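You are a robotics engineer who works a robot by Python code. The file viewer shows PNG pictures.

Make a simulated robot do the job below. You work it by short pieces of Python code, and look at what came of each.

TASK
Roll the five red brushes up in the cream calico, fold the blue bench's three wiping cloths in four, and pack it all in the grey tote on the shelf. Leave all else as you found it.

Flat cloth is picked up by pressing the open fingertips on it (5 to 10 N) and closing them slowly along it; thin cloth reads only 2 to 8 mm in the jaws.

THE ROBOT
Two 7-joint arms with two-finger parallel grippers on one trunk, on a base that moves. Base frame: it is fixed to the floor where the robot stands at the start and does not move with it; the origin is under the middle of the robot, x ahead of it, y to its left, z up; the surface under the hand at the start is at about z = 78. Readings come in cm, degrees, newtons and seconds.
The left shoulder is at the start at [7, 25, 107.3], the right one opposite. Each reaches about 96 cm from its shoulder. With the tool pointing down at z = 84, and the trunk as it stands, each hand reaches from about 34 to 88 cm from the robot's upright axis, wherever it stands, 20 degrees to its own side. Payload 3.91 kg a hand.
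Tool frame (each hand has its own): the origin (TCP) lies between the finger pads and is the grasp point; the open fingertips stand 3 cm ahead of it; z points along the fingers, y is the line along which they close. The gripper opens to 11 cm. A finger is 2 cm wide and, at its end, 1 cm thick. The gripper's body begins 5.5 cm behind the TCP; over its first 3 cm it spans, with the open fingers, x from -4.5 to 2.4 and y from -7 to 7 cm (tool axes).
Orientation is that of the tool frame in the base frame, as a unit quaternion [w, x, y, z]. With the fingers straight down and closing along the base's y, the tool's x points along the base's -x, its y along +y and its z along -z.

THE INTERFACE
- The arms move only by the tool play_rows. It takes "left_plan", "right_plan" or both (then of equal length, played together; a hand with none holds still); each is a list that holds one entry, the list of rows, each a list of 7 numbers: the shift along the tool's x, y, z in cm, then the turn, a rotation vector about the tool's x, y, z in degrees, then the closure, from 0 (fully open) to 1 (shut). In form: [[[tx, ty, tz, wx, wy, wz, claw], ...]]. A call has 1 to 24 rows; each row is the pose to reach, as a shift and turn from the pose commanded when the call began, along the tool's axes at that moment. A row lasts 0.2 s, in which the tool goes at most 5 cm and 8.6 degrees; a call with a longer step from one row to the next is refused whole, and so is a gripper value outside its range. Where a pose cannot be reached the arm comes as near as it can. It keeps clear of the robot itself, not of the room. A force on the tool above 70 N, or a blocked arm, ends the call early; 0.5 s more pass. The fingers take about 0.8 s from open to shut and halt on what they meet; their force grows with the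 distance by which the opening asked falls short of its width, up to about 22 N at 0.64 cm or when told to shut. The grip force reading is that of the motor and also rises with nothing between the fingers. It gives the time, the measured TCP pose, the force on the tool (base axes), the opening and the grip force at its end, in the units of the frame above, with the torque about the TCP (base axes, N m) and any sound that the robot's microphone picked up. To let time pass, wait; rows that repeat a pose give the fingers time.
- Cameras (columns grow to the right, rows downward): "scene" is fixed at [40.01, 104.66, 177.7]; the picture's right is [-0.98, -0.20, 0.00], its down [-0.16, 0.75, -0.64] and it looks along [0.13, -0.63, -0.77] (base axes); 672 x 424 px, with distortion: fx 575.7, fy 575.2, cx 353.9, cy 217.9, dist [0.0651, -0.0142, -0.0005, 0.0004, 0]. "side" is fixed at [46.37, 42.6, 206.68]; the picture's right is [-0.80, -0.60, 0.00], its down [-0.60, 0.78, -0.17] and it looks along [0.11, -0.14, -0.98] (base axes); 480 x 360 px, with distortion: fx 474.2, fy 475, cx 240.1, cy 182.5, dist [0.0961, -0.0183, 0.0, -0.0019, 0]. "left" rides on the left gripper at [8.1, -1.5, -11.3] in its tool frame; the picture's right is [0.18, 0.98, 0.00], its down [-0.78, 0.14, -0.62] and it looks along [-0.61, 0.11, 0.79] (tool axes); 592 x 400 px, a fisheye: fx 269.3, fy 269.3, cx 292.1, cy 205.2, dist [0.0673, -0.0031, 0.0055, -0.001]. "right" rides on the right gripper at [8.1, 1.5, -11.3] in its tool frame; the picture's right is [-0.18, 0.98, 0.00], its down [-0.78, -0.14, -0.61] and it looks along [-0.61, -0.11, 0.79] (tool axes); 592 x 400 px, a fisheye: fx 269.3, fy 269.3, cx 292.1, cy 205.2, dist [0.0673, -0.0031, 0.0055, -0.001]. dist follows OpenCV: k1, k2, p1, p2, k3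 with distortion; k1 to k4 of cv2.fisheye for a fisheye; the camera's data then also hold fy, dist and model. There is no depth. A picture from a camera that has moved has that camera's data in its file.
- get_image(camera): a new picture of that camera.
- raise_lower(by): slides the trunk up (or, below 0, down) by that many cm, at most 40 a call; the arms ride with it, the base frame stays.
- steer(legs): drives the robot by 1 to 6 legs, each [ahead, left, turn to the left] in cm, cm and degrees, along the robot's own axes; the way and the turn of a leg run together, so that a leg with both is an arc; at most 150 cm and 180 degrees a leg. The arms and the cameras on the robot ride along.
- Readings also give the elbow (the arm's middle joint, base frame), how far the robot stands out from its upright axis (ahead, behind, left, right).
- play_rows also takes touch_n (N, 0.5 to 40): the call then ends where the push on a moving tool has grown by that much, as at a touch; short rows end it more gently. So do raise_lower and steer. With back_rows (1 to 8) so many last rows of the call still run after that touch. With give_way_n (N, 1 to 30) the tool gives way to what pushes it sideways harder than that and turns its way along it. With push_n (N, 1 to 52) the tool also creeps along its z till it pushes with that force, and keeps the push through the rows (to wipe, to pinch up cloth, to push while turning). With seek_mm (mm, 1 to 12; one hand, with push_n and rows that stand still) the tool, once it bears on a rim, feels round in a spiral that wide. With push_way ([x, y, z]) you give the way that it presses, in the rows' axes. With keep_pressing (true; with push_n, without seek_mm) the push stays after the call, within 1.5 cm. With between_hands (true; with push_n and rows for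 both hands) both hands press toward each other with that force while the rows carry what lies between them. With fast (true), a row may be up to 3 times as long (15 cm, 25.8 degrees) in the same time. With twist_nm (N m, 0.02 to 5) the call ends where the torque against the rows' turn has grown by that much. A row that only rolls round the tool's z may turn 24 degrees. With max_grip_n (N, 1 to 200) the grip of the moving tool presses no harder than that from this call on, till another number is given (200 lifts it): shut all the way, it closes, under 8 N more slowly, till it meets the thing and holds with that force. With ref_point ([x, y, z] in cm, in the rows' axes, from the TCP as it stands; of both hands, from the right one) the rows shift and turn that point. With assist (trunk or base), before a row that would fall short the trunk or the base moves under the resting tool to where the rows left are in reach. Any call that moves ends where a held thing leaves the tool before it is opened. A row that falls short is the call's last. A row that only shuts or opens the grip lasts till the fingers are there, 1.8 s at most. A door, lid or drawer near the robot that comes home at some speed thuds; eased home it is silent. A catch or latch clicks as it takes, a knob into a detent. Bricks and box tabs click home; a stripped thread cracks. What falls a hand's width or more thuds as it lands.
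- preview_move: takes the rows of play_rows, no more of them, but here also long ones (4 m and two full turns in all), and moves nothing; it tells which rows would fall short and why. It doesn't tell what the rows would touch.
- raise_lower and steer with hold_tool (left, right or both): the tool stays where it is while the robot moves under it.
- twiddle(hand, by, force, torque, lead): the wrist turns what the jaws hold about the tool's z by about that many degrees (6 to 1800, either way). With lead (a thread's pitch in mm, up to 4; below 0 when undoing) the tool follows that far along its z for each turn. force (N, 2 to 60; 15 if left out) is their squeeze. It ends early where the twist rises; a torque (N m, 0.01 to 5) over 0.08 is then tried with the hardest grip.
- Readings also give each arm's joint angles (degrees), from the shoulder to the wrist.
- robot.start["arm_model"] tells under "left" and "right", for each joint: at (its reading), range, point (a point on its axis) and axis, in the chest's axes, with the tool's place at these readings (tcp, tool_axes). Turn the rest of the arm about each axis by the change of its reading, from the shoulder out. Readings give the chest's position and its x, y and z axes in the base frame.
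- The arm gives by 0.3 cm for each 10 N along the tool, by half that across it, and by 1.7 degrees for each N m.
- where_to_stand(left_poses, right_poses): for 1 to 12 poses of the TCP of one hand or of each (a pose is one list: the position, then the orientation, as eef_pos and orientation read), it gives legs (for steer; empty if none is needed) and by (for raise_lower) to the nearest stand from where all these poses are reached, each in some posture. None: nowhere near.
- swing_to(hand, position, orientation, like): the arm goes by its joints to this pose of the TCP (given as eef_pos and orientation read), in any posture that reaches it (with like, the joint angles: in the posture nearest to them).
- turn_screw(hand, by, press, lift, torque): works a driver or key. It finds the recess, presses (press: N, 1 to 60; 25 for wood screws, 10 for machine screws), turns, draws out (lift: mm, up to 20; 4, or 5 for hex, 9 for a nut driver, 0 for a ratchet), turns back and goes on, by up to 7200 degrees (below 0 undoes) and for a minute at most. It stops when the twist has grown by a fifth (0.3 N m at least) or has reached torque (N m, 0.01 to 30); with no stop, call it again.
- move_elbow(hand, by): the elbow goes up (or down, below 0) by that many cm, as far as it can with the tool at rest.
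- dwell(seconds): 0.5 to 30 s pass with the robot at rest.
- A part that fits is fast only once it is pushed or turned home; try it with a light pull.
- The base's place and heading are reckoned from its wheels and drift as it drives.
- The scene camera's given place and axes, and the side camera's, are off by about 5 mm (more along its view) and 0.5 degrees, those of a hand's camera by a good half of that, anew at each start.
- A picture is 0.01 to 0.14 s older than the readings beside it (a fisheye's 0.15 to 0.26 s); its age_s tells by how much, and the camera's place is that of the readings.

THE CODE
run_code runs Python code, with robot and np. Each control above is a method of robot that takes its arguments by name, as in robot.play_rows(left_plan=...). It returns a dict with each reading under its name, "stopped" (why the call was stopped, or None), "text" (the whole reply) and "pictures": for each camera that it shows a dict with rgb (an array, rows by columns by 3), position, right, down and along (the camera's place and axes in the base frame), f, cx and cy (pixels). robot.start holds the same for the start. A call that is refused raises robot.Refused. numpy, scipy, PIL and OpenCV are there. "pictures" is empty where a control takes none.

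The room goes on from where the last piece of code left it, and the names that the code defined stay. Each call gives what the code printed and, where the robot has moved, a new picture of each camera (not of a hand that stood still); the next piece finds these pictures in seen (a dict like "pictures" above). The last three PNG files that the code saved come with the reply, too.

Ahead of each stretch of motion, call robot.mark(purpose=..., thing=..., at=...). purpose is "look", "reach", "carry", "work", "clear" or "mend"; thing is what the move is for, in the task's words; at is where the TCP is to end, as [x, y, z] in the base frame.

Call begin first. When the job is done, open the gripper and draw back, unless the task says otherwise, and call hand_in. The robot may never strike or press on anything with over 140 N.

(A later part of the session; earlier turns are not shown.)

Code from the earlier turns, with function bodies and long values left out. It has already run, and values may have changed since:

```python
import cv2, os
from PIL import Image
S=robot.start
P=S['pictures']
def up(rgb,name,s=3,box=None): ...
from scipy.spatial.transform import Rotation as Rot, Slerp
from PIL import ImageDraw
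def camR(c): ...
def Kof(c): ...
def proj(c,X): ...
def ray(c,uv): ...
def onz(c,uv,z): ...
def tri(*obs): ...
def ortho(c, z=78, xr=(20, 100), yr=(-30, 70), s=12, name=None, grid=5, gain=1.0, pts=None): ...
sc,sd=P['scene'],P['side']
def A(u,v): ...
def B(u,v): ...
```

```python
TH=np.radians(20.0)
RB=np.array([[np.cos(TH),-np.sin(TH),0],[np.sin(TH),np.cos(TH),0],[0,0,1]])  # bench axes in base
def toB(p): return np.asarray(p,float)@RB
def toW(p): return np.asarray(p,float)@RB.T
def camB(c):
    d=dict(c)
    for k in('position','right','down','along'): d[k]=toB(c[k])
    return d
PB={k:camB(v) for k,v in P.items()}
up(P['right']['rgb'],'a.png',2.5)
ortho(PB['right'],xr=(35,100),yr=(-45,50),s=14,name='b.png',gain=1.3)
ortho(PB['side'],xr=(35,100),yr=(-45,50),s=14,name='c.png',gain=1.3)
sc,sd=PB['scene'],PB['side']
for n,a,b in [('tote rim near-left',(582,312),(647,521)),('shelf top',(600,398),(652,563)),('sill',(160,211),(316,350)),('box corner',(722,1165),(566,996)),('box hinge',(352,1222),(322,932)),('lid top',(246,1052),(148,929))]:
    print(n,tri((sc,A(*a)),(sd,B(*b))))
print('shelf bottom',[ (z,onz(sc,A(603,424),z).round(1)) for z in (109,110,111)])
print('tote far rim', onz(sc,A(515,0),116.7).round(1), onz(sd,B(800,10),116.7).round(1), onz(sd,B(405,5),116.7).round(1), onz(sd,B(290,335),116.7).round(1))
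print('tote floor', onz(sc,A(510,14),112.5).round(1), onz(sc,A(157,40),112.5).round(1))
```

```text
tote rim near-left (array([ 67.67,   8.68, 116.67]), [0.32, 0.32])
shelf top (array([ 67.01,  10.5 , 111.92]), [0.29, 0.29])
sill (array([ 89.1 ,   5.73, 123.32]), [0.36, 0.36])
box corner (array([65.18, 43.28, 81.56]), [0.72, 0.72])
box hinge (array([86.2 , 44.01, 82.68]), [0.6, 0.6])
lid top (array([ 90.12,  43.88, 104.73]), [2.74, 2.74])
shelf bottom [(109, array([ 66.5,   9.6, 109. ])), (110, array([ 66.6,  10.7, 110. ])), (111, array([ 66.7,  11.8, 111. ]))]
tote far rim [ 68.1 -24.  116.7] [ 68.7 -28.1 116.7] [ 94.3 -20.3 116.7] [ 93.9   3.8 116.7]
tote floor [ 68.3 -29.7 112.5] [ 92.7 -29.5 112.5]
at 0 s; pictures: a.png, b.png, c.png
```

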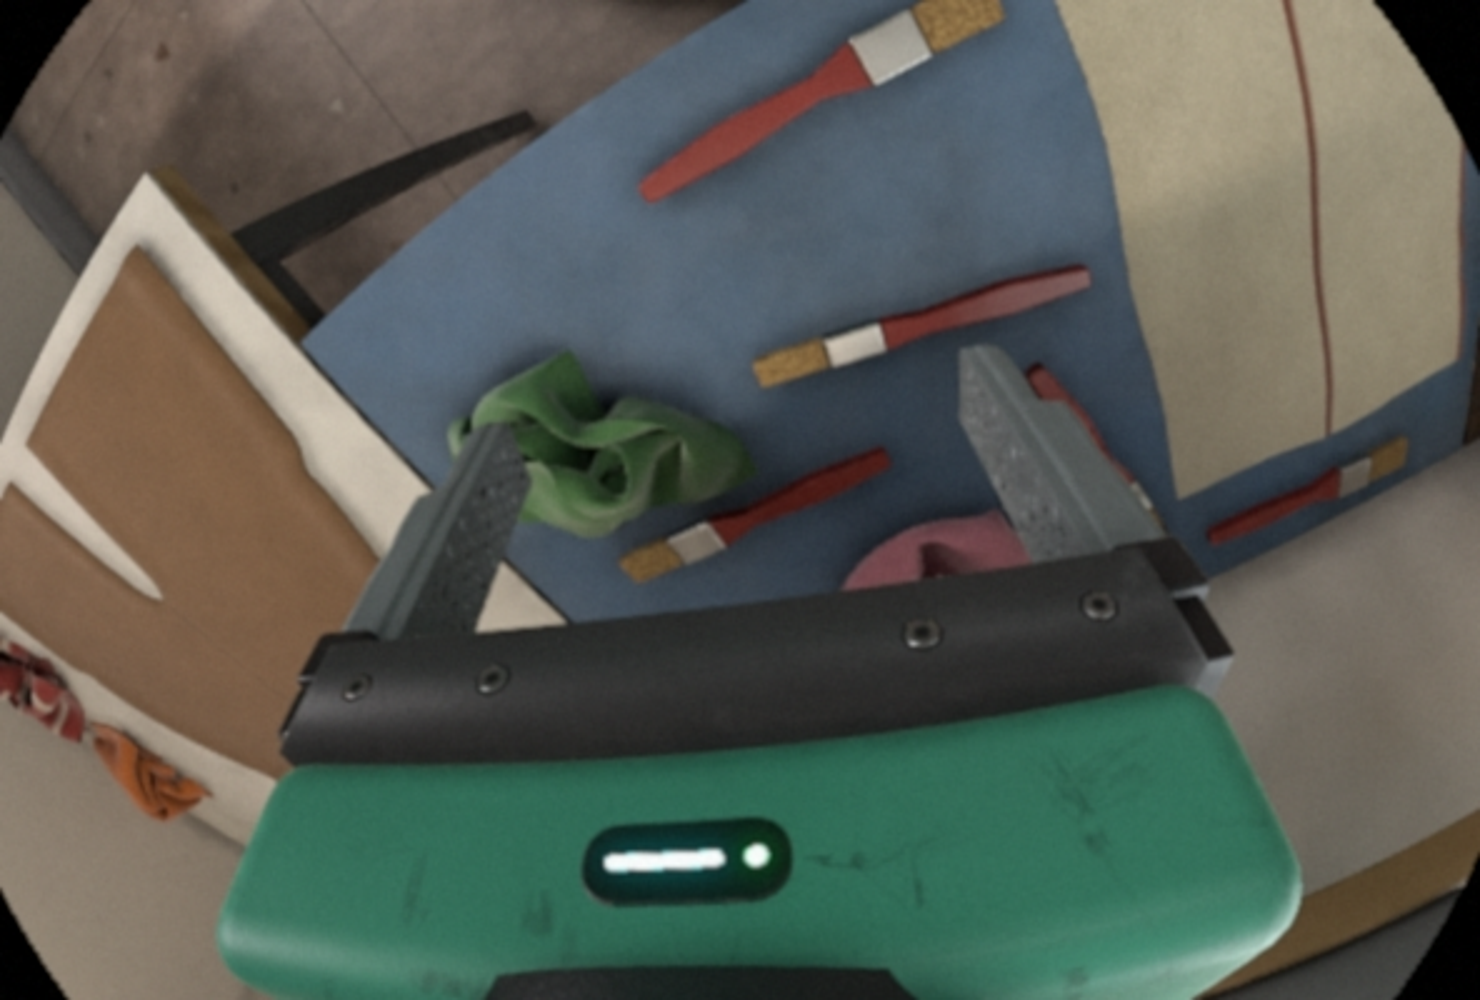

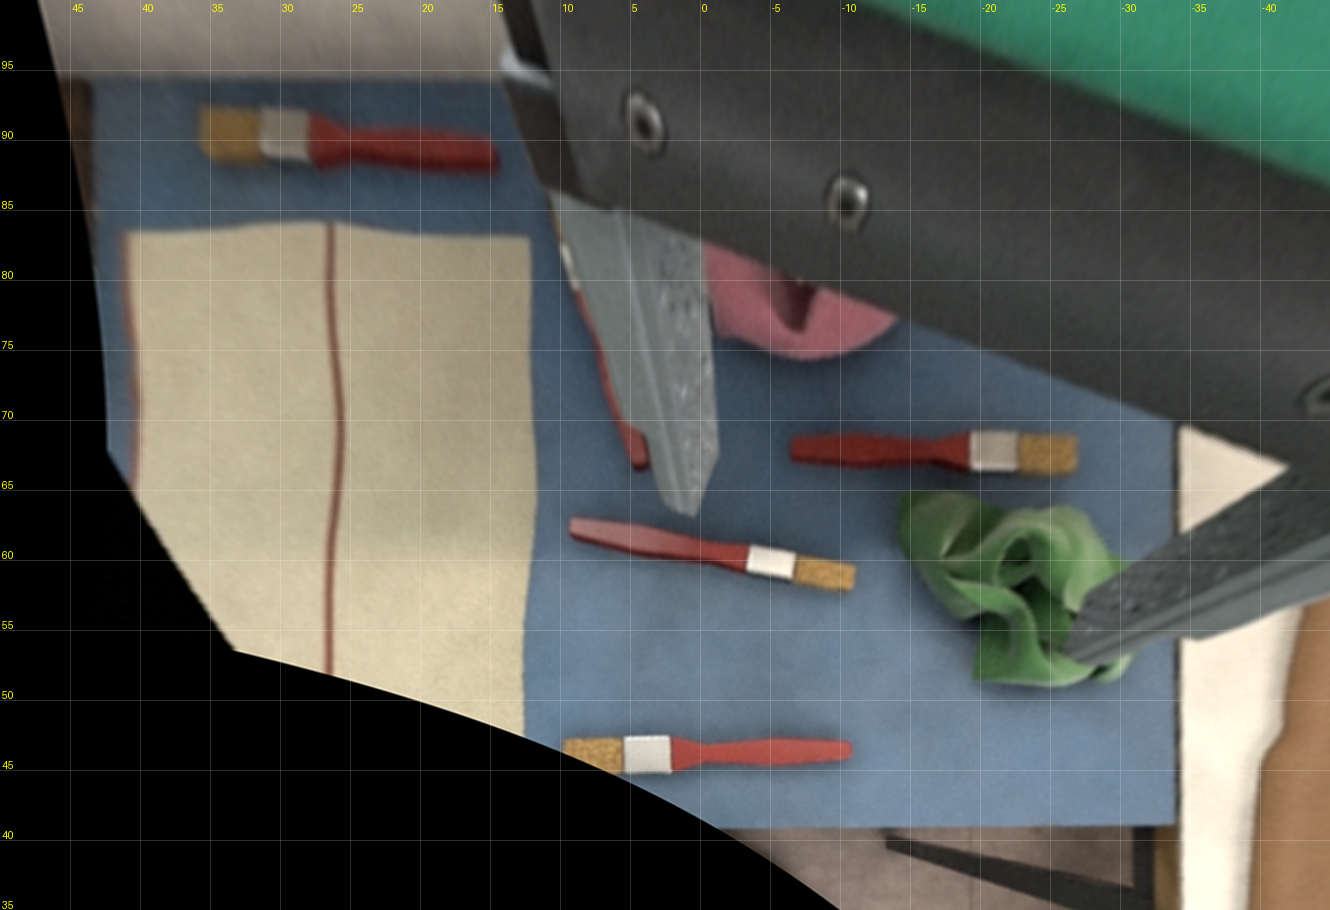

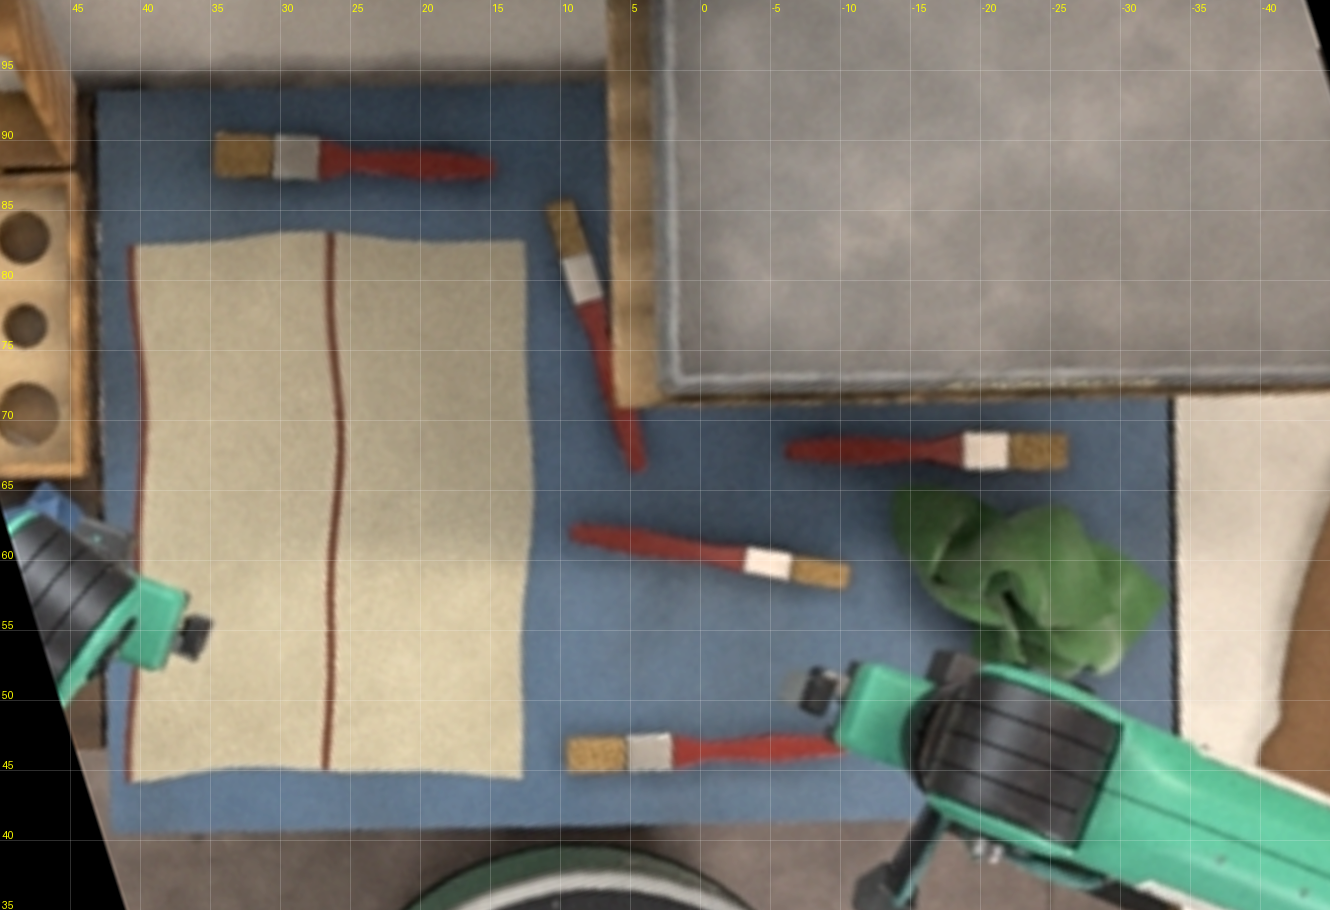

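```python
from scipy.optimize import least_squares
AM=S['arm_model']
def fk(h,q,chestp,chestR):
    m=AM[h]; R=np.eye(3); t=np.zeros(3); pts=[]; axs=[]
    for i in range(7):
        a=np.array(m['axis'][i],float); a/=np.linalg.norm(a); p=np.array(m['point'][i],float)
        pts.append(R@p+t); axs.append(R@a)
        Ri=Rot.from_rotvec(a*np.radians(q[i]-m['at'][i])).as_matrix()
        t=R@(p-Ri@p)+t; R=R@Ri
    tcp=R@np.array(m['tcp'])+t; Rt=R@np.array(m['tool_axes']).T
    return chestR@tcp+chestp, chestR@Rt, np.array(pts)@chestR.T+chestp, np.array(axs)@chestR.T
def q2R(q): return Rot.from_quat([q[1],q[2],q[3],q[0]]).as_matrix()
def R2q(R):
    q=Rot.from_matrix(R).as_quat(); return [float(q[3]),float(q[0]),float(q[1]),float(q[2])]
cp=np.array(S['chest position']); cR=np.array(S['chest axes']).T
for h in('left','right'):
    print(fk(h,S[h+'_joint angles'],cp,cR)[0],S[h+'_eef_pos'])
def ikstep(h,q,p,R,cp,cR,it=30):
    q=np.array(q,float); rg=np.array(AM[h]['range'])
    for _ in range(it):
        t,Rt,pts,ax=fk(h,q,cp,cR)
        e=np.r_[p-t,20*Rot.from_matrix(R@Rt.T).as_rotvec()]
        if np.linalg.norm(e)<0.02: break
        J=np.vstack([np.cross(ax,t-pts).T,20*ax.T])
        mid=rg.mean(1); hw=(rg[:,1]-rg[:,0])/2; x=(q-mid)/hw
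        w=np.clip(1-np.abs(x)**8,0.003,1)
        dq=w*(J.T@np.linalg.solve((J*w)@J.T+1.0*np.eye(6),e))
        q=np.clip(q+np.clip(np.degrees(dq),-8,8),rg[:,0],rg[:,1])
    return q,np.linalg.norm(e),pts
def Rx(a): return Rot.from_euler('x',a,degrees=True).as_matrix()
def Ry(a): return Rot.from_euler('y',a,degrees=True).as_matrix()
def Rz(a): return Rot.from_euler('z',a,degrees=True).as_matrix()
DOWN=np.array([[-1,0,0],[0,1,0],[0,0,-1.]]).T
def ori(yaw=0,fwd=0,left=0):
    # bench frame. yaw 0: camera toward the robot, closing along v; fwd>0: fingers point ahead (+u); left>0: fingers point to +v
    return Rx(left)@Ry(-fwd)@Rz(yaw)@DOWN
print(ori(-90),ori(0,30)[:,2],ori(0,0,30)[:,2])
def allsol(h,p,R,cp,cR,n=25,seed=0):
    rs=np.random.RandomState(seed); rg=np.array(AM[h]['range']); out=[]
    for i in range(n):
        q0=rg.mean(1)+(rs.rand(7)-.5)*(rg[:,1]-rg[:,0])*.8
        q,e,pts=ikstep(h,q0,np.array(p,float),R,cp,cR,80)
        if e<0.1: out.append((q,pts[3]))
    return out
def follow(h,q,poses,cp,cR):
    t,Rt,_,_=fk(h,q,cp,cR)
    for p,R in poses:
        p=np.array(p,float); rv=Rot.from_matrix(R@Rt.T).as_rotvec(); n=int(max(np.linalg.norm(p-t)/3,np.degrees(np.linalg.norm(rv))/6,1))+1
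        em=0
        for k in range(1,n+1):
            q,e,pts=ikstep(h,q,t+(p-t)*k/n,Rot.from_rotvec(rv*k/n).as_matrix()@Rt,cp,cR); em=max(em,e)
        t,Rt=p,R
        print(h,p.round(0),'q',q.round(0),'err %.1f'%em,'elb',pts[3].round(0),'wr',pts[5].round(0))
    return q
np.set_printoptions(suppress=True,linewidth=200,precision=2)
for base in [(5,12,107.3),(5,12,122)]:
    c0=np.array(base,float)
    print(base)
    follow('left',S['left_joint angles'],[((86,26,81.2),ori(-90)),((70,27,85),ori(-90)),((77,8,81),ori(10)),((70,27,85),ori(-90)),((82,36,81),ori(-90)),((65,33,82),ori(-90,-25,-12)),((62,33,82),ori(-90,60,-12))],c0,np.eye(3))
    follow('right',S['right_joint angles'],[((68,-17,81.2),ori(90)),((70,27,85),ori(90)),((46,1,81),ori(90)),((70,27,85),ori(90)),((82,17,81),ori(90)),((65,21,82),ori(90,-25,12)),((62,21,82),ori(90,60,12))],c0,np.eye(3))
```

```text
[39.49939762 56.62129958 96.10612052] [39.81, 56.89, 95.79]
[ 48.99018929   9.63535093 102.86381692] [49.33, 9.88, 102.67]
[[-2.22044605e-16  1.00000000e+00  0.00000000e+00]
 [ 1.00000000e+00  2.22044605e-16  0.00000000e+00]
 [ 0.00000000e+00  0.00000000e+00 -1.00000000e+00]] [ 0.5        0.        -0.8660254] [ 0.         0.5       -0.8660254]
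(5, 12, 107.3)
left [86. 26. 81.] q [-66. 147.  50.  66. 119. -56. -53.] err 23.4 elb [ 44.  57. 120.] wr [ 78.  45. 112.]
left [70. 27. 85.] q [-66. 147.  54.  90. 110. -63. -38.] err 20.5 elb [ 44.  57. 120.] wr [ 69.  33. 108.]
left [77.  8. 81.] q [-66. 147.  59.  82. 108. -55.  73.] err 29.1 elb [ 44.  57. 121.] wr [ 72.  35. 113.]
left [70. 27. 85.] q [-66. 147.  54.  90. 110. -63. -38.] err 27.8 elb [ 44.  57. 120.] wr [ 69.  33. 108.]
left [82. 36. 81.] q [-66. 147.  44.  68. 122. -57. -61.] err 14.2 elb [ 44.  57. 120.] wr [ 77.  47. 109.]
left [65. 33. 82.] q [-66. 147.  42.  83. 142. -71. -66.] err 12.3 elb [ 44.  57. 120.] wr [ 72.  41. 103.]
left [62. 33. 82.] q [-66. 145.  28. 128.   0. -63.  57.] err 3.5 elb [ 43.  59. 120.] wr [46. 35. 91.]
right [ 68. -17.  81.] q [  95.   49.  -96.  102.  -85.   84. -172.] err 19.5 elb [ 37. -44. 106.] wr [ 63. -19. 106.]
right [70. 27. 85.] q [  95.   -4.  -96.   66.  -85.   84. -172.] err 18.7 elb [ 52. -11. 106.] wr [ 69.  22. 106.]
right [46.  1. 81.] q [ 115.   25. -131.  128.  -90.   53. -172.] err 11.7 elb [ 46. -29. 122.] wr [ 45.   1. 100.]
right [70. 27. 85.] q [ 103.   18. -116.   74.  -94.   67. -172.] err 22.9 elb [ 49. -18. 121.] wr [ 68.  10. 106.]
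right [82. 17. 81.] q [ 103.   18. -116.   66.  -94.   67. -172.] err 24.7 elb [ 49. -18. 121.] wr [ 75.   6. 110.]
right [65. 21. 82.] q [ 103.   18. -116.   85.  -94.   67. -172.] err 23.9 elb [ 49. -18. 121.] wr [ 66.  11. 105.]
right [62. 21. 82.] q [  92.    3. -117.  106. -157.   83. -140.] err 21.3 elb [ 52. -14. 108.] wr [46. 19. 91.]
(5, 12, 122)
left [86. 26. 81.] q [-66. 147.  40.  69. 120. -40. -52.] err 32.2 elb [ 44.  57. 135.] wr [ 77.  47. 121.]
left [70. 27. 85.] q [-66. 147.  41.  90. 108. -43. -36.] err 29.4 elb [ 44.  57. 135.] wr [ 68.  38. 115.]
left [77.  8. 81.] q [-66. 147.  49.  84. 102. -40.  78.] err 37.2 elb [ 44.  57. 135.] wr [ 72.  37. 121.]
left [70. 27. 85.] q [-66. 147.  41.  90. 108. -43. -36.] err 36.0 elb [ 44.  57. 135.] wr [ 68.  38. 115.]
left [82. 36. 81.] q [-66. 147.  34.  70. 125. -39. -61.] err 24.4 elb [ 44.  58. 135.] wr [ 76.  50. 118.]
left [65. 33. 82.] q [-66. 147.  31.  83. 147. -52. -73.] err 22.6 elb [ 43.  58. 135.] wr [ 71.  45. 113.]
left [62. 33. 82.] q [-66. 147.  20. 119. -12. -62.  72.] err 15.6 elb [ 43.  58. 134.] wr [ 50.  40. 103.]
right [ 68. -17.  81.] q [  94.   38. -111.  102.  -94.   72. -172.] err 23.7 elb [ 47. -32. 128.] wr [ 63.  -2. 114.]
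right [70. 27. 85.] q [  94.    7. -111.   67.  -94.   72. -172.] err 21.7 elb [ 51. -11. 129.] wr [ 69.  19. 117.]
right [46.  1. 81.] q [ 104.   12. -147.  118. -105.   36. -163.] err 18.4 elb [ 50. -20. 130.] wr [ 46.   1. 100.]
right [70. 27. 85.] q [ 101.   -4. -137.   71.  -93.   43. -172.] err 20.0 elb [ 49.  -4. 133.] wr [ 68.  18. 111.]
right [82. 17. 81.] q [ 101.   -4. -137.   66.  -93.   43. -172.] err 26.7 elb [ 49.  -4. 133.] wr [ 74.  17. 116.]
right [65. 21. 82.] q [ 101.   -4. -137.   83.  -93.   43. -172.] err 24.5 elb [ 49.  -4. 133.] wr [ 62.  18. 106.]
right [62. 21. 82.] q [  89.  -12. -141.   93. -158.   74. -116.] err 17.7 elb [ 51.  -4. 120.] wr [46. 19. 91.]
at 0 s; pictures: none, as the robot has not moved
```

```python
def show(h,p,R,c0,n=30,cR=np.eye(3)):
    s=allsol(h,p,R,np.array(c0,float),cR,n)
    s.sort(key=lambda a:(a[0][5]>0,a[1][2]))
    print(h,p,len(s))
    last=None
    for q,e in s:
        if last is None or np.abs(q-last).max()>18:
            print('   ',q.round(0),'elb',e.round(0)); last=q
c0=(5,12,107.3)
show('left',(86,26,81.2),ori(-90),c0)
show('left',(65,33,82),ori(-90,-25,-12),c0)
show('left',(62,33,82),ori(-90,60,-12),c0)
show('right',(68,-17,81.2),ori(90),c0)
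show('right',(65,21,82),ori(90,-25,12),c0)
show('right',(62,21,82),ori(90,60,12),c0)
```

```text
left (86, 26, 81.2) 14
    [ 71.  -3. -21.  30.  19. -99. -77.] elb [50. 34. 96.]
    [ 71. -15.  26.  30. -29. -98. -89.] elb [49. 27. 97.]
    [ 73.   1. -40.  30.  39. -97. -72.] elb [50. 36. 97.]
    [ 74. -18.  41.  30. -44. -96. -93.] elb [49. 26. 98.]
    [ 75.   3. -52.  30.  51. -94. -70.] elb [51. 37. 99.]
    [ 70. -12.  13.  30. 163.  99.  94.] elb [49. 29. 96.]
    [ 75. -20.  51.  30. 126.  94.  86.] elb [49. 25. 99.]
    [  87.    6. -101.   30.  -82.   82.  114.] elb [ 52.  39. 105.]
    [  92.    4. -122.   30.  -61.   77.  112.] elb [ 52.  38. 108.]
    [ 96. -16. 146.  30.  38.  72.  89.] elb [ 50.  26. 110.]
    [  96.   -1. -147.   30.  -35.   72.  107.] elb [ 52.  35. 110.]
left (65, 33, 82) 9
    [  61.   32.  -54.   79.   88. -115.  -48.] elb [43. 57. 92.]
    [ 62.  33. -57.  79. -90. 113. 132.] elb [43. 57. 92.]
    [ 105.   30. -130.   79.  -44.   77.  117.] elb [ 46.  56. 116.]
    [113. -23. 147.  79.  49.  80.  57.] elb [ 47.  22. 120.]
left (62, 33, 82) 16
    [  5.  -1.  -3. 128.   3. -72. -79.] elb [17. 36. 68.]
    [  7.  16. -13. 128.   5. -71. -60.] elb [18. 48. 69.]
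    [   6.  -23.   11.  128.    1.  -73. -105.] elb [18. 22. 71.]
    [ 13.  33. -26. 128.   5. -69. -40.] elb [21. 58. 75.]
    [ 34.  51. -54. 128.   5. -67. -13.] elb [27. 67. 86.]
    [ 53.  56. -76. 128.   5. -65.   1.] elb [31. 69. 93.]
    [  84.   55. -113.  128.    4.  -64.   23.] elb [ 36.  68. 104.]
    [ 107.   43. -142.  128.    2.  -63.   45.] elb [ 41.  63. 115.]
    [-65. 147.  26. 128.   0. -63.  60.] elb [ 43.  58. 120.]
right (68, -17, 81.2) 12
    [  48.   33.  -34.   91.   52. -115.  -58.] elb [ 38. -34.  86.]
    [-66. 144.  41.  91. 112. -58. -50.] elb [ 42. -36. 119.]
    [ 87.  47. -97.  91. -92.  81. 134.] elb [ 40. -41. 106.]
    [-63. 147.  35.  91. -63.  54. 128.] elb [ 43. -34. 121.]
    [ 118.   32. -146.   91.  -61.   53.  127.] elb [ 43. -34. 122.]
    [118. -23. 147.  91.  56.  49.  48.] elb [ 45.   1. 123.]
right (65, 21, 82) 7
    [  61.   -7.  -46.   59.   67. -115.  -37.] elb [47. -7. 89.]
    [ 108.  -13. -147.   59.   -7.   70.  118.] elb [ 49.  -3. 118.]
right (62, 21, 82) 20
    [ 18. -11. -45. 106. -30. -77. -42.] elb [26. -4. 71.]
    [ 37.   3. -63. 106. -17. -87. -20.] elb [ 36. -13.  76.]
    [ 53.   9. -79. 106.  -4. -91.  -1.] elb [ 44. -17.  84.]
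    [  80.    8. -105.  106.   15.  -88.   27.] elb [ 51. -17. 100.]
    [ 121.  -23. -145.  106.   41.  -60.   77.] elb [ 44.   3. 125.]
    [ 14. -15. -40. 106. 146.  74. 132.] elb [22. -1. 71.]
    [  81.    7. -106.  106. -164.   88. -152.] elb [ 51. -16. 101.]
at 0 s; pictures: none, as the robot has not moved
```

```python
from scipy.interpolate import PchipInterpolator
ST={'r':S}
GR={'left':0.0,'right':0.0}
def upd(r):
    if 'left_eef_pos' in r or 'right_eef_pos' in r:
        d=dict(ST['r']); d.update({k:v for k,v in r.items() if k!='pictures'}); ST['r']=d
    return r
def cur(h):
    r=ST['r']; return toB(r[h+'_eef_pos']), RB.T@q2R(r[h+'_orientation'])
def chest():
    r=ST['r']; return toB(r['chest position']), RB.T@np.array(r['chest axes']).T
def g(w): return float(np.clip(1-w/11.,0,1))
def status(hs=('left','right')):
    r=ST['r']
    for h in hs:
        p,R=cur(h)
        print(h,'p',p.round(2),'z',R[:,2].round(2),'x',R[:,0].round(2),'w',r[h+'_gripper_width'],'gf',r[h+'_grip_force'],'F',toB(r[h+'_force']).round(1),'q',np.round(r[h+'_joint angles']).astype(int),'elb',toB(r[h+'_elbow']).round(0))
    print('t',r['time_s'],'stopped',r['stopped'],'chest',chest()[0].round(1))
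def mark(purpose,thing,at):
    robot.mark(purpose=purpose,thing=thing,at=[float(x) for x in toW(at).round(1)])
def plan(W,v=4.2,w=7.8,ease=True,nmin=1):
    # W: hand -> list of (p,R,closure), None keeps. returns hand -> list of absolute rows
    K={}
    for h,l in W.items():
        p,R=cur(h); c=GR[h]; ks=[(p,R,c)]
        for it in l:
            it=tuple(it)+(None,)*(3-len(it))
            p=p if it[0] is None else np.array(it[0],float); R=R if it[1] is None else it[1]; c=c if it[2] is None else it[2]
            ks.append((p,R,c))
        K[h]=ks
    m=max(len(k) for k in K.values())
    for h in K: K[h]+= [K[h][-1]]*(m-len(K[h]))
    vs=np.broadcast_to(v,(m-1,))
    s=[0]
    for i in range(1,m):
        s.append(s[-1]+max(max(np.linalg.norm(k[i][0]-k[i-1][0])/vs[i-1],np.degrees(Rot.from_matrix(k[i][1]@k[i-1][1].T).magnitude())/w,abs(k[i][2]-k[i-1][2])/0.25,0.2) for k in K.values()))
    s=np.array(s); N=max(int(np.ceil(s[-1]+(1.0 if ease else 0))),nmin)
    while True:
        wt=np.ones(N)
        if ease and N>2: wt[0]=0.55; wt[-1]=0.45
        ss=np.clip(np.cumsum(wt)/wt.sum()*s[-1],0,s[-1]); out={}; ok=True
        for h,k in K.items():
            ps=PchipInterpolator(s,np.array([a[0] for a in k]))(ss) if m>2 else k[0][0]+np.outer(ss/s[-1],k[1][0]-k[0][0])
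            Rs=Slerp(s,Rot.from_matrix(np.array([a[1] for a in k])))(ss).as_matrix()
            cs=np.interp(ss,s,[a[2] for a in k])
            out[h]=list(zip(ps,Rs,cs))
            pp=np.vstack([k[0][0],ps]); RR=Rot.from_matrix(np.concatenate([k[0][1][None],Rs]))
            if np.linalg.norm(np.diff(pp,axis=0),axis=1).max()>4.85 or np.degrees((RR[1:]*RR[:-1].inv()).magnitude()).max()>8.35: ok=False
        if ok: return out
        N+=1
def rel(h,rows,base=None):
    p0,R0=base or cur(h)
    return [[*map(float,R0.T@(p-p0)),*map(float,Rot.from_matrix(R0.T@R).as_rotvec(degrees=True)),float(np.clip(c,0,1))] for p,R,c in rows]
LAST={}
def run(A,quiet=True,**kw):
    N=len(next(iter(A.values()))); nch=int(np.ceil(N/24)); i=0; base={h:None for h in A}
    for ch in range(nch):
        n=int(np.ceil((N-i)/(nch-ch)))
        r=upd(robot.play_rows(**{h+'_plan':[rel(h,A[h][i:i+n],base[h])] for h in A},**kw)); i+=n
        for h in A: GR[h]=float(A[h][i-1][2]); base[h]=A[h][i-1][:2]
        LAST['r']=r
        extra=[l for l in r['text'].split('\n') if not l.startswith(('time_s','left_','right_','trunk travel','robot x','stands out','chest '))]
        if extra and (not quiet or r['stopped'] or any(len(e)>0 for e in extra)): print('  >>',' | '.join(extra))
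        if r['stopped']: break
        if ch<nch-1 and any(np.linalg.norm(cur(h)[0]-base[h][0])>1.5 for h in A): print('fell short, halting'); r['stopped']='short'; break
    return r
def go(L=None,R=None,v=4.2,w=7.8,ease=True,nmin=1,hold=0,**kw):
    W={}
    if L: W['left']=L
    if R: W['right']=R
    A=plan(W,v,w,ease,nmin)
    for h in A: A[h]+= [A[h][-1]]*hold
    return run(A,**kw)
def prev(L=None,R=None,**kw):
    W={}
    if L: W['left']=L
    if R: W['right']=R
    A=plan(W,**kw)
    for h in A:
        n=len(A[h]); idx=np.unique(np.linspace(0,n-1,min(n,24)).round().astype(int)); A[h]=[A[h][i] for i in idx]
    r=robot.preview_move(**{h+'_plan':[rel(h,A[h])] for h in A}); print(n,'rows:',r['text'])
def jswing(h,q1,c0=None,cR=None,n=10,q0=None):
    if c0 is None: c0,cR=chest()
    q0=np.array(ST['r'][h+'_joint angles'] if q0 is None else q0,float)
    for t in np.linspace(0,1,n+1):
        p,R,pts,_=fk(h,q0+(np.array(q1)-q0)*t,np.array(c0,float),cR)
        print('  tcp',p.round(0),'z',R[:,2].round(1),'elb',pts[3].round(0),'wr',pts[5].round(0))
c0=np.array((5,12,107.3)); I3=np.eye(3)
show('left',(70,32,96),ori(-90),c0)
show('right',(56,-10,96),ori(90),c0)
```

```text
left (70, 32, 96) 11
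    [  76.   31.  -56.   86.   75. -115.  -42.] elb [ 46.  56. 100.]
    [-65. 147.  63.  86. 112. -79. -44.] elb [ 43.  57. 121.]
    [ 93.  36. -84.  86. -88.  98. 140.] elb [ 45.  59. 110.]
    [-65. 147.  63.  86. -68.  79. 136.] elb [ 43.  57. 121.]
    [ 131.   20. -147.   86.  -42.   62.  124.] elb [ 41.  49. 131.]
right (56, -10, 96) 10
    [  73.   44.  -56.  114.   87. -115.  -24.] elb [ 41. -40.  99.]
    [-59. 133.  64. 114. 108. -79. -29.] elb [ 37. -41. 121.]
    [-43. 142.  42. 114. 119. -65. -35.] elb [ 35. -37. 130.]
    [ 94.  50. -83. 114. -83.  98. 155.] elb [ 39. -42. 110.]
    [-39. 147.  35. 114. -56.  59. 141.] elb [ 34. -34. 133.]
    [ 143.   31. -147.  114.  -53.   57.  139.] elb [ 34. -33. 134.]
at 0 s; pictures: none, as the robot has not moved
```

```python
qL,e,_=ikstep('left',[85,35,-100,75,95,-90,-45],np.array((68,34,98.)),ori(-90),c0,I3,100); print(qL.round(0),e)
jswing('left',qL,c0,I3)
print('at present stand'); jswing('left',qL)
qR,e,_=ikstep('right',[85,45,-100,105,95,-90,-45],np.array((52,-10,96.)),ori(90),c0,I3,100); print(qR.round(0),e)
jswing('right',qR,c0,I3)
print('at present stand'); jswing('right',qR)
```

```text
[100.  40. -90.  90.  98. -96. -40.] 0.019646665469678873
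  tcp [44. 68. 96.] z [ 0.  0. -1.] elb [ 10.  77. 105.] wr [ 44.  68. 115.]
  tcp [44. 69. 93.] z [ 0.  -0.1 -1. ] elb [  9.  76. 101.] wr [ 44.  71. 112.]
  tcp [45. 68. 90.] z [ 0.  -0.2 -1. ] elb [10. 76. 98.] wr [ 45.  72. 109.]
  tcp [48. 65. 87.] z [ 0.  -0.3 -0.9] elb [12. 75. 94.] wr [ 48.  71. 105.]
  tcp [51. 60. 86.] z [-0.  -0.4 -0.9] elb [16. 73. 92.] wr [ 51.  68. 103.]
  tcp [55. 54. 85.] z [-0.  -0.5 -0.9] elb [22. 72. 91.] wr [ 56.  63. 102.]
  tcp [59. 48. 86.] z [-0.1 -0.5 -0.9] elb [27. 70. 91.] wr [ 60.  57. 103.]
  tcp [62. 43. 88.] z [-0.1 -0.4 -0.9] elb [33. 68. 94.] wr [ 64.  51. 105.]
  tcp [64. 38. 91.] z [-0.1 -0.3 -0.9] elb [38. 66. 99.] wr [ 66.  44. 109.]
  tcp [66. 35. 94.] z [-0.1 -0.2 -1. ] elb [ 41.  63. 105.] wr [ 68.  38. 113.]
  tcp [68. 34. 98.] z [ 0. -0. -1.] elb [ 43.  61. 113.] wr [ 68.  34. 117.]
at present stand
  tcp [56. 40. 96.] z [ 0.  0. -1.] elb [ 27.  59. 105.] wr [ 56.  40. 115.]
  tcp [57. 40. 93.] z [-0.  -0.1 -1. ] elb [ 26.  59. 101.] wr [ 57.  42. 112.]
  tcp [57. 38. 90.] z [-0.1 -0.2 -1. ] elb [27. 58. 98.] wr [ 58.  43. 108.]
  tcp [59. 35. 87.] z [-0.1 -0.3 -0.9] elb [29. 56. 94.] wr [ 60.  41. 105.]
  tcp [60. 29. 85.] z [-0.1 -0.4 -0.9] elb [32. 54. 92.] wr [ 63.  37. 103.]
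  tcp [62. 23. 85.] z [-0.2 -0.4 -0.9] elb [36. 51. 90.] wr [ 66.  31. 102.]
  tcp [63. 16. 86.] z [-0.2 -0.4 -0.9] elb [41. 47. 91.] wr [ 68.  24. 103.]
  tcp [64.  9. 88.] z [-0.2 -0.4 -0.9] elb [46. 43. 94.] wr [ 69.  16. 105.]
  tcp [65.  4. 91.] z [-0.2 -0.3 -0.9] elb [50. 39. 99.] wr [ 69.   9. 109.]
  tcp [66.  1. 94.] z [-0.1 -0.1 -1. ] elb [ 52.  36. 105.] wr [ 68.   3. 113.]
  tcp [67. -1. 98.] z [-0. -0. -1.] elb [ 53.  33. 113.] wr [ 67.  -1. 117.]
[100.  53. -89. 122. 100. -94. -21.] 0.00039394464511010457
  tcp [ 54.  21. 103.] z [ 0.  0. -1.] elb [ 51. -15. 116.] wr [ 54.  21. 122.]
  tcp [ 49.  24. 104.] z [-0.3  0.3 -0.9] elb [ 50. -19. 116.] wr [ 55.  18. 122.]
  tcp [ 47.  27. 109.] z [-0.4  0.6 -0.6] elb [ 50. -22. 116.] wr [ 55.  15. 121.]
  tcp [ 48.  28. 115.] z [-0.4  0.9 -0.3] elb [ 49. -25. 115.] wr [ 56.  11. 120.]
  tcp [ 52.  27. 120.] z [-0.2  1.  -0. ] elb [ 48. -28. 115.] wr [ 56.   8. 120.]
  tcp [ 59.  23. 121.] z [0.2 1.  0.1] elb [ 47. -31. 115.] wr [ 56.   5. 119.]
  tcp [ 65.  18. 119.] z [0.5 0.9 0. ] elb [ 45. -34. 114.] wr [ 56.   2. 118.]
  tcp [ 68.  11. 112.] z [ 0.7  0.7 -0.3] elb [ 44. -37. 114.] wr [ 55.  -2. 118.]
  tcp [ 67.   4. 105.] z [ 0.7  0.4 -0.6] elb [ 42. -39. 113.] wr [ 54.  -5. 117.]
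  tcp [61. -3. 99.] z [ 0.4  0.2 -0.9] elb [ 40. -42. 112.] wr [ 53.  -7. 116.]
  tcp [ 52. -10.  96.] z [-0.  0. -1.] elb [ 37. -44. 112.] wr [ 52. -10. 115.]
at present stand
  tcp [ 49.  -8. 103.] z [ 0.  0. -1.] elb [ 34. -41. 116.] wr [ 49.  -8. 122.]
  tcp [ 46.  -3. 104.] z [-0.1  0.4 -0.9] elb [ 33. -44. 116.] wr [ 49. -11. 121.]
  tcp [ 45.  -0. 109.] z [-0.2  0.8 -0.6] elb [ 31. -47. 116.] wr [ 49. -15. 121.]
  tcp [ 46.   0. 115.] z [-0.1  1.  -0.3] elb [ 29. -50. 115.] wr [ 48. -18. 120.]
  tcp [ 50.  -2. 119.] z [ 0.2  1.  -0. ] elb [ 27. -52. 115.] wr [ 47. -21. 120.]
  tcp [ 55.  -8. 121.] z [0.5 0.9 0.1] elb [ 25. -55. 115.] wr [ 46. -24. 119.]
  tcp [ 59. -15. 118.] z [0.8 0.6 0. ] elb [ 23. -57. 114.] wr [ 44. -27. 118.]
  tcp [ 59. -22. 112.] z [ 0.9  0.4 -0.3] elb [ 20. -59. 114.] wr [ 43. -30. 117.]
  tcp [ 56. -29. 105.] z [ 0.8  0.2 -0.6] elb [ 17. -61. 113.] wr [ 41. -32. 117.]
  tcp [ 48. -33.  99.] z [ 0.4  0.1 -0.9] elb [ 15. -62. 112.] wr [ 39. -35. 116.]
  tcp [ 37. -37.  96.] z [-0. -0. -1.] elb [ 12. -63. 112.] wr [ 37. -37. 115.]
at 0 s; pictures: none, as the robot has not moved
```

```python
BOX={'bench':((40.7,-33.5,74),(94,42.5,78)),'shelf':((66.6,-36,109.5),(95,10.8,112)),'tote':((67.4,-31,112),(95,9,117)),'wall':((94.3,-200,0),(120,200,300)),
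     'sill':((89,5.5,119),(120,120,123.5)),'brown':((46,43,70),(95,110,83)),'lid':((85.5,43.5,78),(95,80,106)),'white':((26,-130,72),(95,-33.6,79)),'bracket':((80,3,96),(95,9,110))}
def bdist(Pt,b):
    lo,hi=np.array(b[0]),np.array(b[1]); d=np.maximum(lo-Pt,Pt-hi)
    return np.linalg.norm(np.maximum(d,0),axis=-1)+np.minimum(d.max(-1),0)
def gpts(h,p,R,wd=11):
    L=[];r=[]
    for y in(-7,0,7):
        for x in(-2.4,2.4):
            for z in(-5.5,-8.5,-11): L.append((x,y,z)); r.append(0)
    for y in(-wd/2-1,wd/2+1):
        for x in(-1,1): L.append((x,y,3)); r.append(0); L.append((x,y*1.1,-2)); r.append(0)
    L+= [(8.6,-1.5 if h=='left' else 1.5,-12),(-2.5,0,-8),(-2.5,0,-12),(0,0,-14),(0,0,-19)]; r+=[2.6,2.5,2.8,4.5,5.8]
    return np.array(L,float)@R.T+p,np.array(r,float)
def clear(h,q,c0,cR,wd=11,skip=()):
    p,R,pts,_=fk(h,q,c0,cR); G,r=gpts(h,p,R,wd)
    t=np.linspace(0,1,8)[:,None]
    G=np.vstack([G,pts[5]+(pts[3]-pts[5])*t,pts[3]+(pts[1]-pts[3])*t]); r=np.r_[r,np.linspace(4.5,6.5,8),np.full(8,6.5)]
    return {k:float((bdist(G,b)-r).min()) for k,b in BOX.items() if k not in skip}
def swingcheck(h,q1,c0=None,cR=None,q0=None,wd=11):
    if c0 is None: c0,cR=chest()
    q0=np.array(ST['r'][h+'_joint angles'] if q0 is None else q0,float); T=[];C={}
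    for t in np.linspace(0,1,31):
        q=q0+(np.array(q1)-q0)*t; T.append(fk(h,q,c0,cR)[0])
        for k,v in clear(h,q,c0,cR,wd).items(): C[k]=min(C.get(k,99),v)
    T=np.array(T); d=T[-1]-T[0]; s=np.clip((T-T[0])@d/(d@d),0,1)
    print(h,np.round(q1),'dev %.1f sink %.1f'%(np.linalg.norm(T-T[0]-s[:,None]*d,axis=1).max(),min(T[0,2],T[-1,2])-T[:,2].min()),{k:round(v,1) for k,v in C.items() if v<12})
for tg,R in [((46,1,96),ori(90)),((46,-5,100),ori(90)),((46,-10,102),ori(90)),((46,-5,102),ori(90,0,20)),((46,1,104),ori(90,0,30))]:
    q,e,_=ikstep('right',[85,45,-100,115,95,-90,-25],np.array(tg,float),R,c0,I3,100); print(tg,round(e,2))
    swingcheck('right',q,c0,I3); swingcheck('right',q)
for tg in [(68,34,98),(62,42,92),(58,48,94),(56,52,96)]:
  for s0 in ([85,35,-100,75,95,-90,-45],[125,35,-125,75,115,-70,-45]):
    q,e,_=ikstep('left',s0,np.array(tg,float),ori(-90),c0,I3,100); print(tg,round(e,2)); swingcheck('left',q,c0,I3)
```

```text
(46, 1, 96) 0.0
right [101.  37. -88. 127. 102. -92.   0.] dev 20.1 sink 0.0 {'shelf': 4.2, 'tote': 4.3}
right [101.  37. -88. 127. 102. -92.   0.] dev 20.1 sink 0.0 {'shelf': 7.5, 'tote': 8.1}
(46, -5, 100) 0.0
right [103.  47. -84. 128. 107. -97.  -7.] dev 21.4 sink 0.0 {'shelf': 1.6, 'tote': 3.6}
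right [103.  47. -84. 128. 107. -97.  -7.] dev 21.4 sink 0.0 {'shelf': 8.1, 'tote': 8.0}
(46, -10, 102) 0.0
right [ 104.   55.  -82.  129.  109. -100.  -14.] dev 22.9 sink 0.0 {'shelf': 0.3, 'tote': -0.1}
right [ 104.   55.  -82.  129.  109. -100.  -14.] dev 22.9 sink 0.0 {'shelf': 8.0, 'tote': 7.5}
(46, -5, 102) 0.0
right [103.  57. -82. 129. 113. -81. -16.] dev 22.3 sink 0.0 {'shelf': 1.5, 'tote': 1.5}
right [103.  57. -82. 129. 113. -81. -16.] dev 22.3 sink 0.0 {'shelf': 10.1, 'tote': 9.9}
(46, 1, 104) 0.0
right [102.  52. -80. 129. 114. -71. -12.] dev 22.9 sink 0.0 {'shelf': 4.4, 'tote': 4.1}
right [102.  52. -80. 129. 114. -71. -12.] dev 22.9 sink 0.0 {'shelf': 11.7, 'tote': 11.2}
(68, 34, 98) 0.02
left [100.  40. -90.  90.  98. -96. -40.] dev 11.8 sink 11.1 {'bench': 5.8, 'brown': -3.3}
(68, 34, 98) 0.01
left [ 123.   34. -126.   90.  118.  -76.  -46.] dev 12.8 sink 11.8 {'bench': 1.9, 'brown': -4.5}
(62, 42, 92) 0.0
left [ 97.  55. -94. 104.  95. -91. -41.] dev 7.8 sink 5.6 {'bench': 6.9, 'brown': -1.3}
(62, 42, 92) 0.0
left [ 125.   47. -133.  104.  110.  -71.  -46.] dev 9.1 sink 6.7 {'bench': 2.9, 'brown': -3.1}
(58, 48, 94) 0.0
left [100.  65. -94. 109.  96. -93. -46.] dev 5.7 sink 4.6 {'bench': 11.0, 'brown': 2.1}
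(58, 48, 94) 0.0
left [ 133.   57. -137.  109.  108.  -75.  -50.] dev 8.4 sink 6.4 {'bench': 6.6, 'brown': -0.3}
(56, 52, 96) 0.0
left [103.  71. -94. 110.  97. -96. -50.] dev 4.8 sink 4.6 {'brown': 4.3}
(56, 52, 96) 0.0
left [ 139.   64. -139.  110.  107.  -80.  -54.] dev 8.0 sink 6.7 {'bench': 10.0, 'brown': 1.7}
at 0 s; pictures: none, as the robot has not moved
```

```python
def swing(h,p,R,like):
    r=upd(robot.swing_to(hand=h,position=[float(x) for x in toW(p)],orientation=R2q(RB@R),like=[float(x) for x in like])); LAST['r']=r
    print([l for l in r['text'].split('\n') if not l.startswith(('time_s','left_','right_','trunk travel','robot x','stands out','chest '))]); return r
cN,cRN=chest()
def pre(p,R): return cN+cRN@(np.array(p,float)-c0), cRN@R
qR,e,_=ikstep('right',[85,45,-100,115,95,-90,-25],np.array((46,2,94.)),ori(90),c0,I3,100); swingcheck('right',qR)
qL,e,_=ikstep('left',[85,35,-100,75,95,-90,-45],np.array((57,50,95.)),ori(-90),c0,I3,100); swingcheck('left',qL)
pR,RR_=pre((46,2,94),ori(90)); print(pR)
mark('reach','red brushes',pR)
swing('right',pR,RR_,qR); status()
```

```text
right [ 99.  36. -90. 127.  99. -90.   1.] dev 19.4 sink 0.0 {'shelf': 7.4, 'tote': 8.2}
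left [101.  68. -94. 110.  96. -95. -48.] dev 5.2 sink 4.6 {'bench': 8.0, 'shelf': 2.8, 'tote': 4.6, 'brown': 5.7}
[ 35.45 -23.33  93.9 ]
[]
left p [56.88 39.81 95.76] z [-0.  0. -1.] x [-0.94  0.34  0.  ] w 11.0 gf 0.1 F [-0.4 -0.2  0. ] q [ -50   83   66  113   91 -106   17] elb [ 27.  59. 105.]
right p [ 35.42 -23.32  93.95] z [ 0. -0. -1.] x [-0.34 -0.94  0.  ] w 11.0 gf 0.2 F [ 0.2  0.2 -0.5] q [ 98  36 -88 128  99 -91   2] elb [ 22. -58. 112.]
t 5.5 stopped None chest [  0.3   0.  107.3]
at 5 s; pictures: scene, right, side
```

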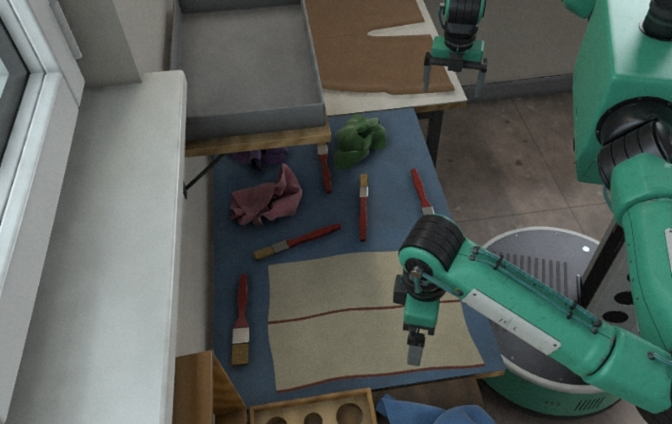

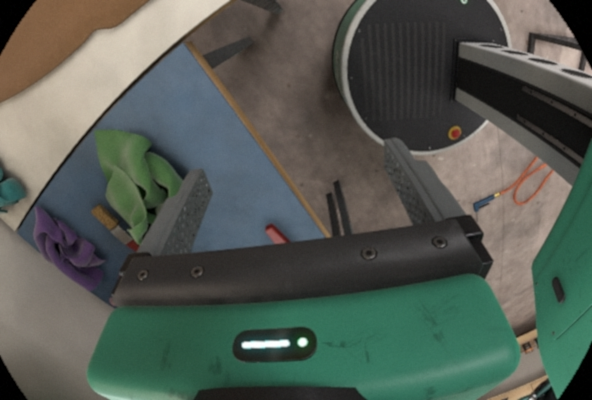

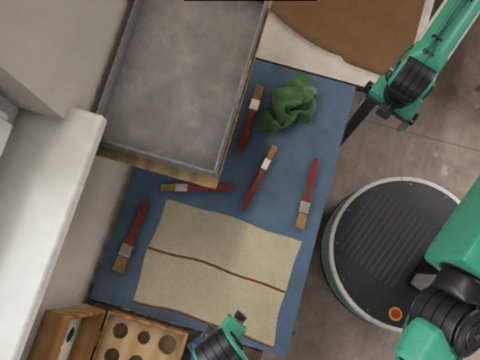

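```python
def cams(): return {k:camB(v) for k,v in seen.items()}
C=cams(); C1=C
up(C['right']['rgb'],'a.png',2.5)
ortho(C['right'],z=0,xr=(-80,100),yr=(-70,170),s=5,name='b.png',grid=20,gain=1.3)
print(onz(C['right'],[(475,208),(498,194),(515,200),(520,180),(533,158),(548,175),(338,181),(330,193)],0).round(0))
print(onz(C['right'],[(336,70),(420,153),(508,40),(360,125)],25).round(0))
ortho(C['right'],xr=(35,100),yr=(-50,10),s=16,name='c.png',gain=1.4)
```

```text
[[-16.  95.   0.]
 [-32.  92.  -0.]
 [-44. 104.   0.]
 [-48.  90.   0.]
 [-57.  78.   0.]
 [-69.  97.   0.]
 [ 47.  39.   0.]
 [ 53.  43.   0.]]
[[ 27. -13.  25.]
 [ 13.  26.  25.]
 [-29.   1.  25.]
 [ 28.   7.  25.]]
at 5 s; pictures: a.png, b.png, c.png
```

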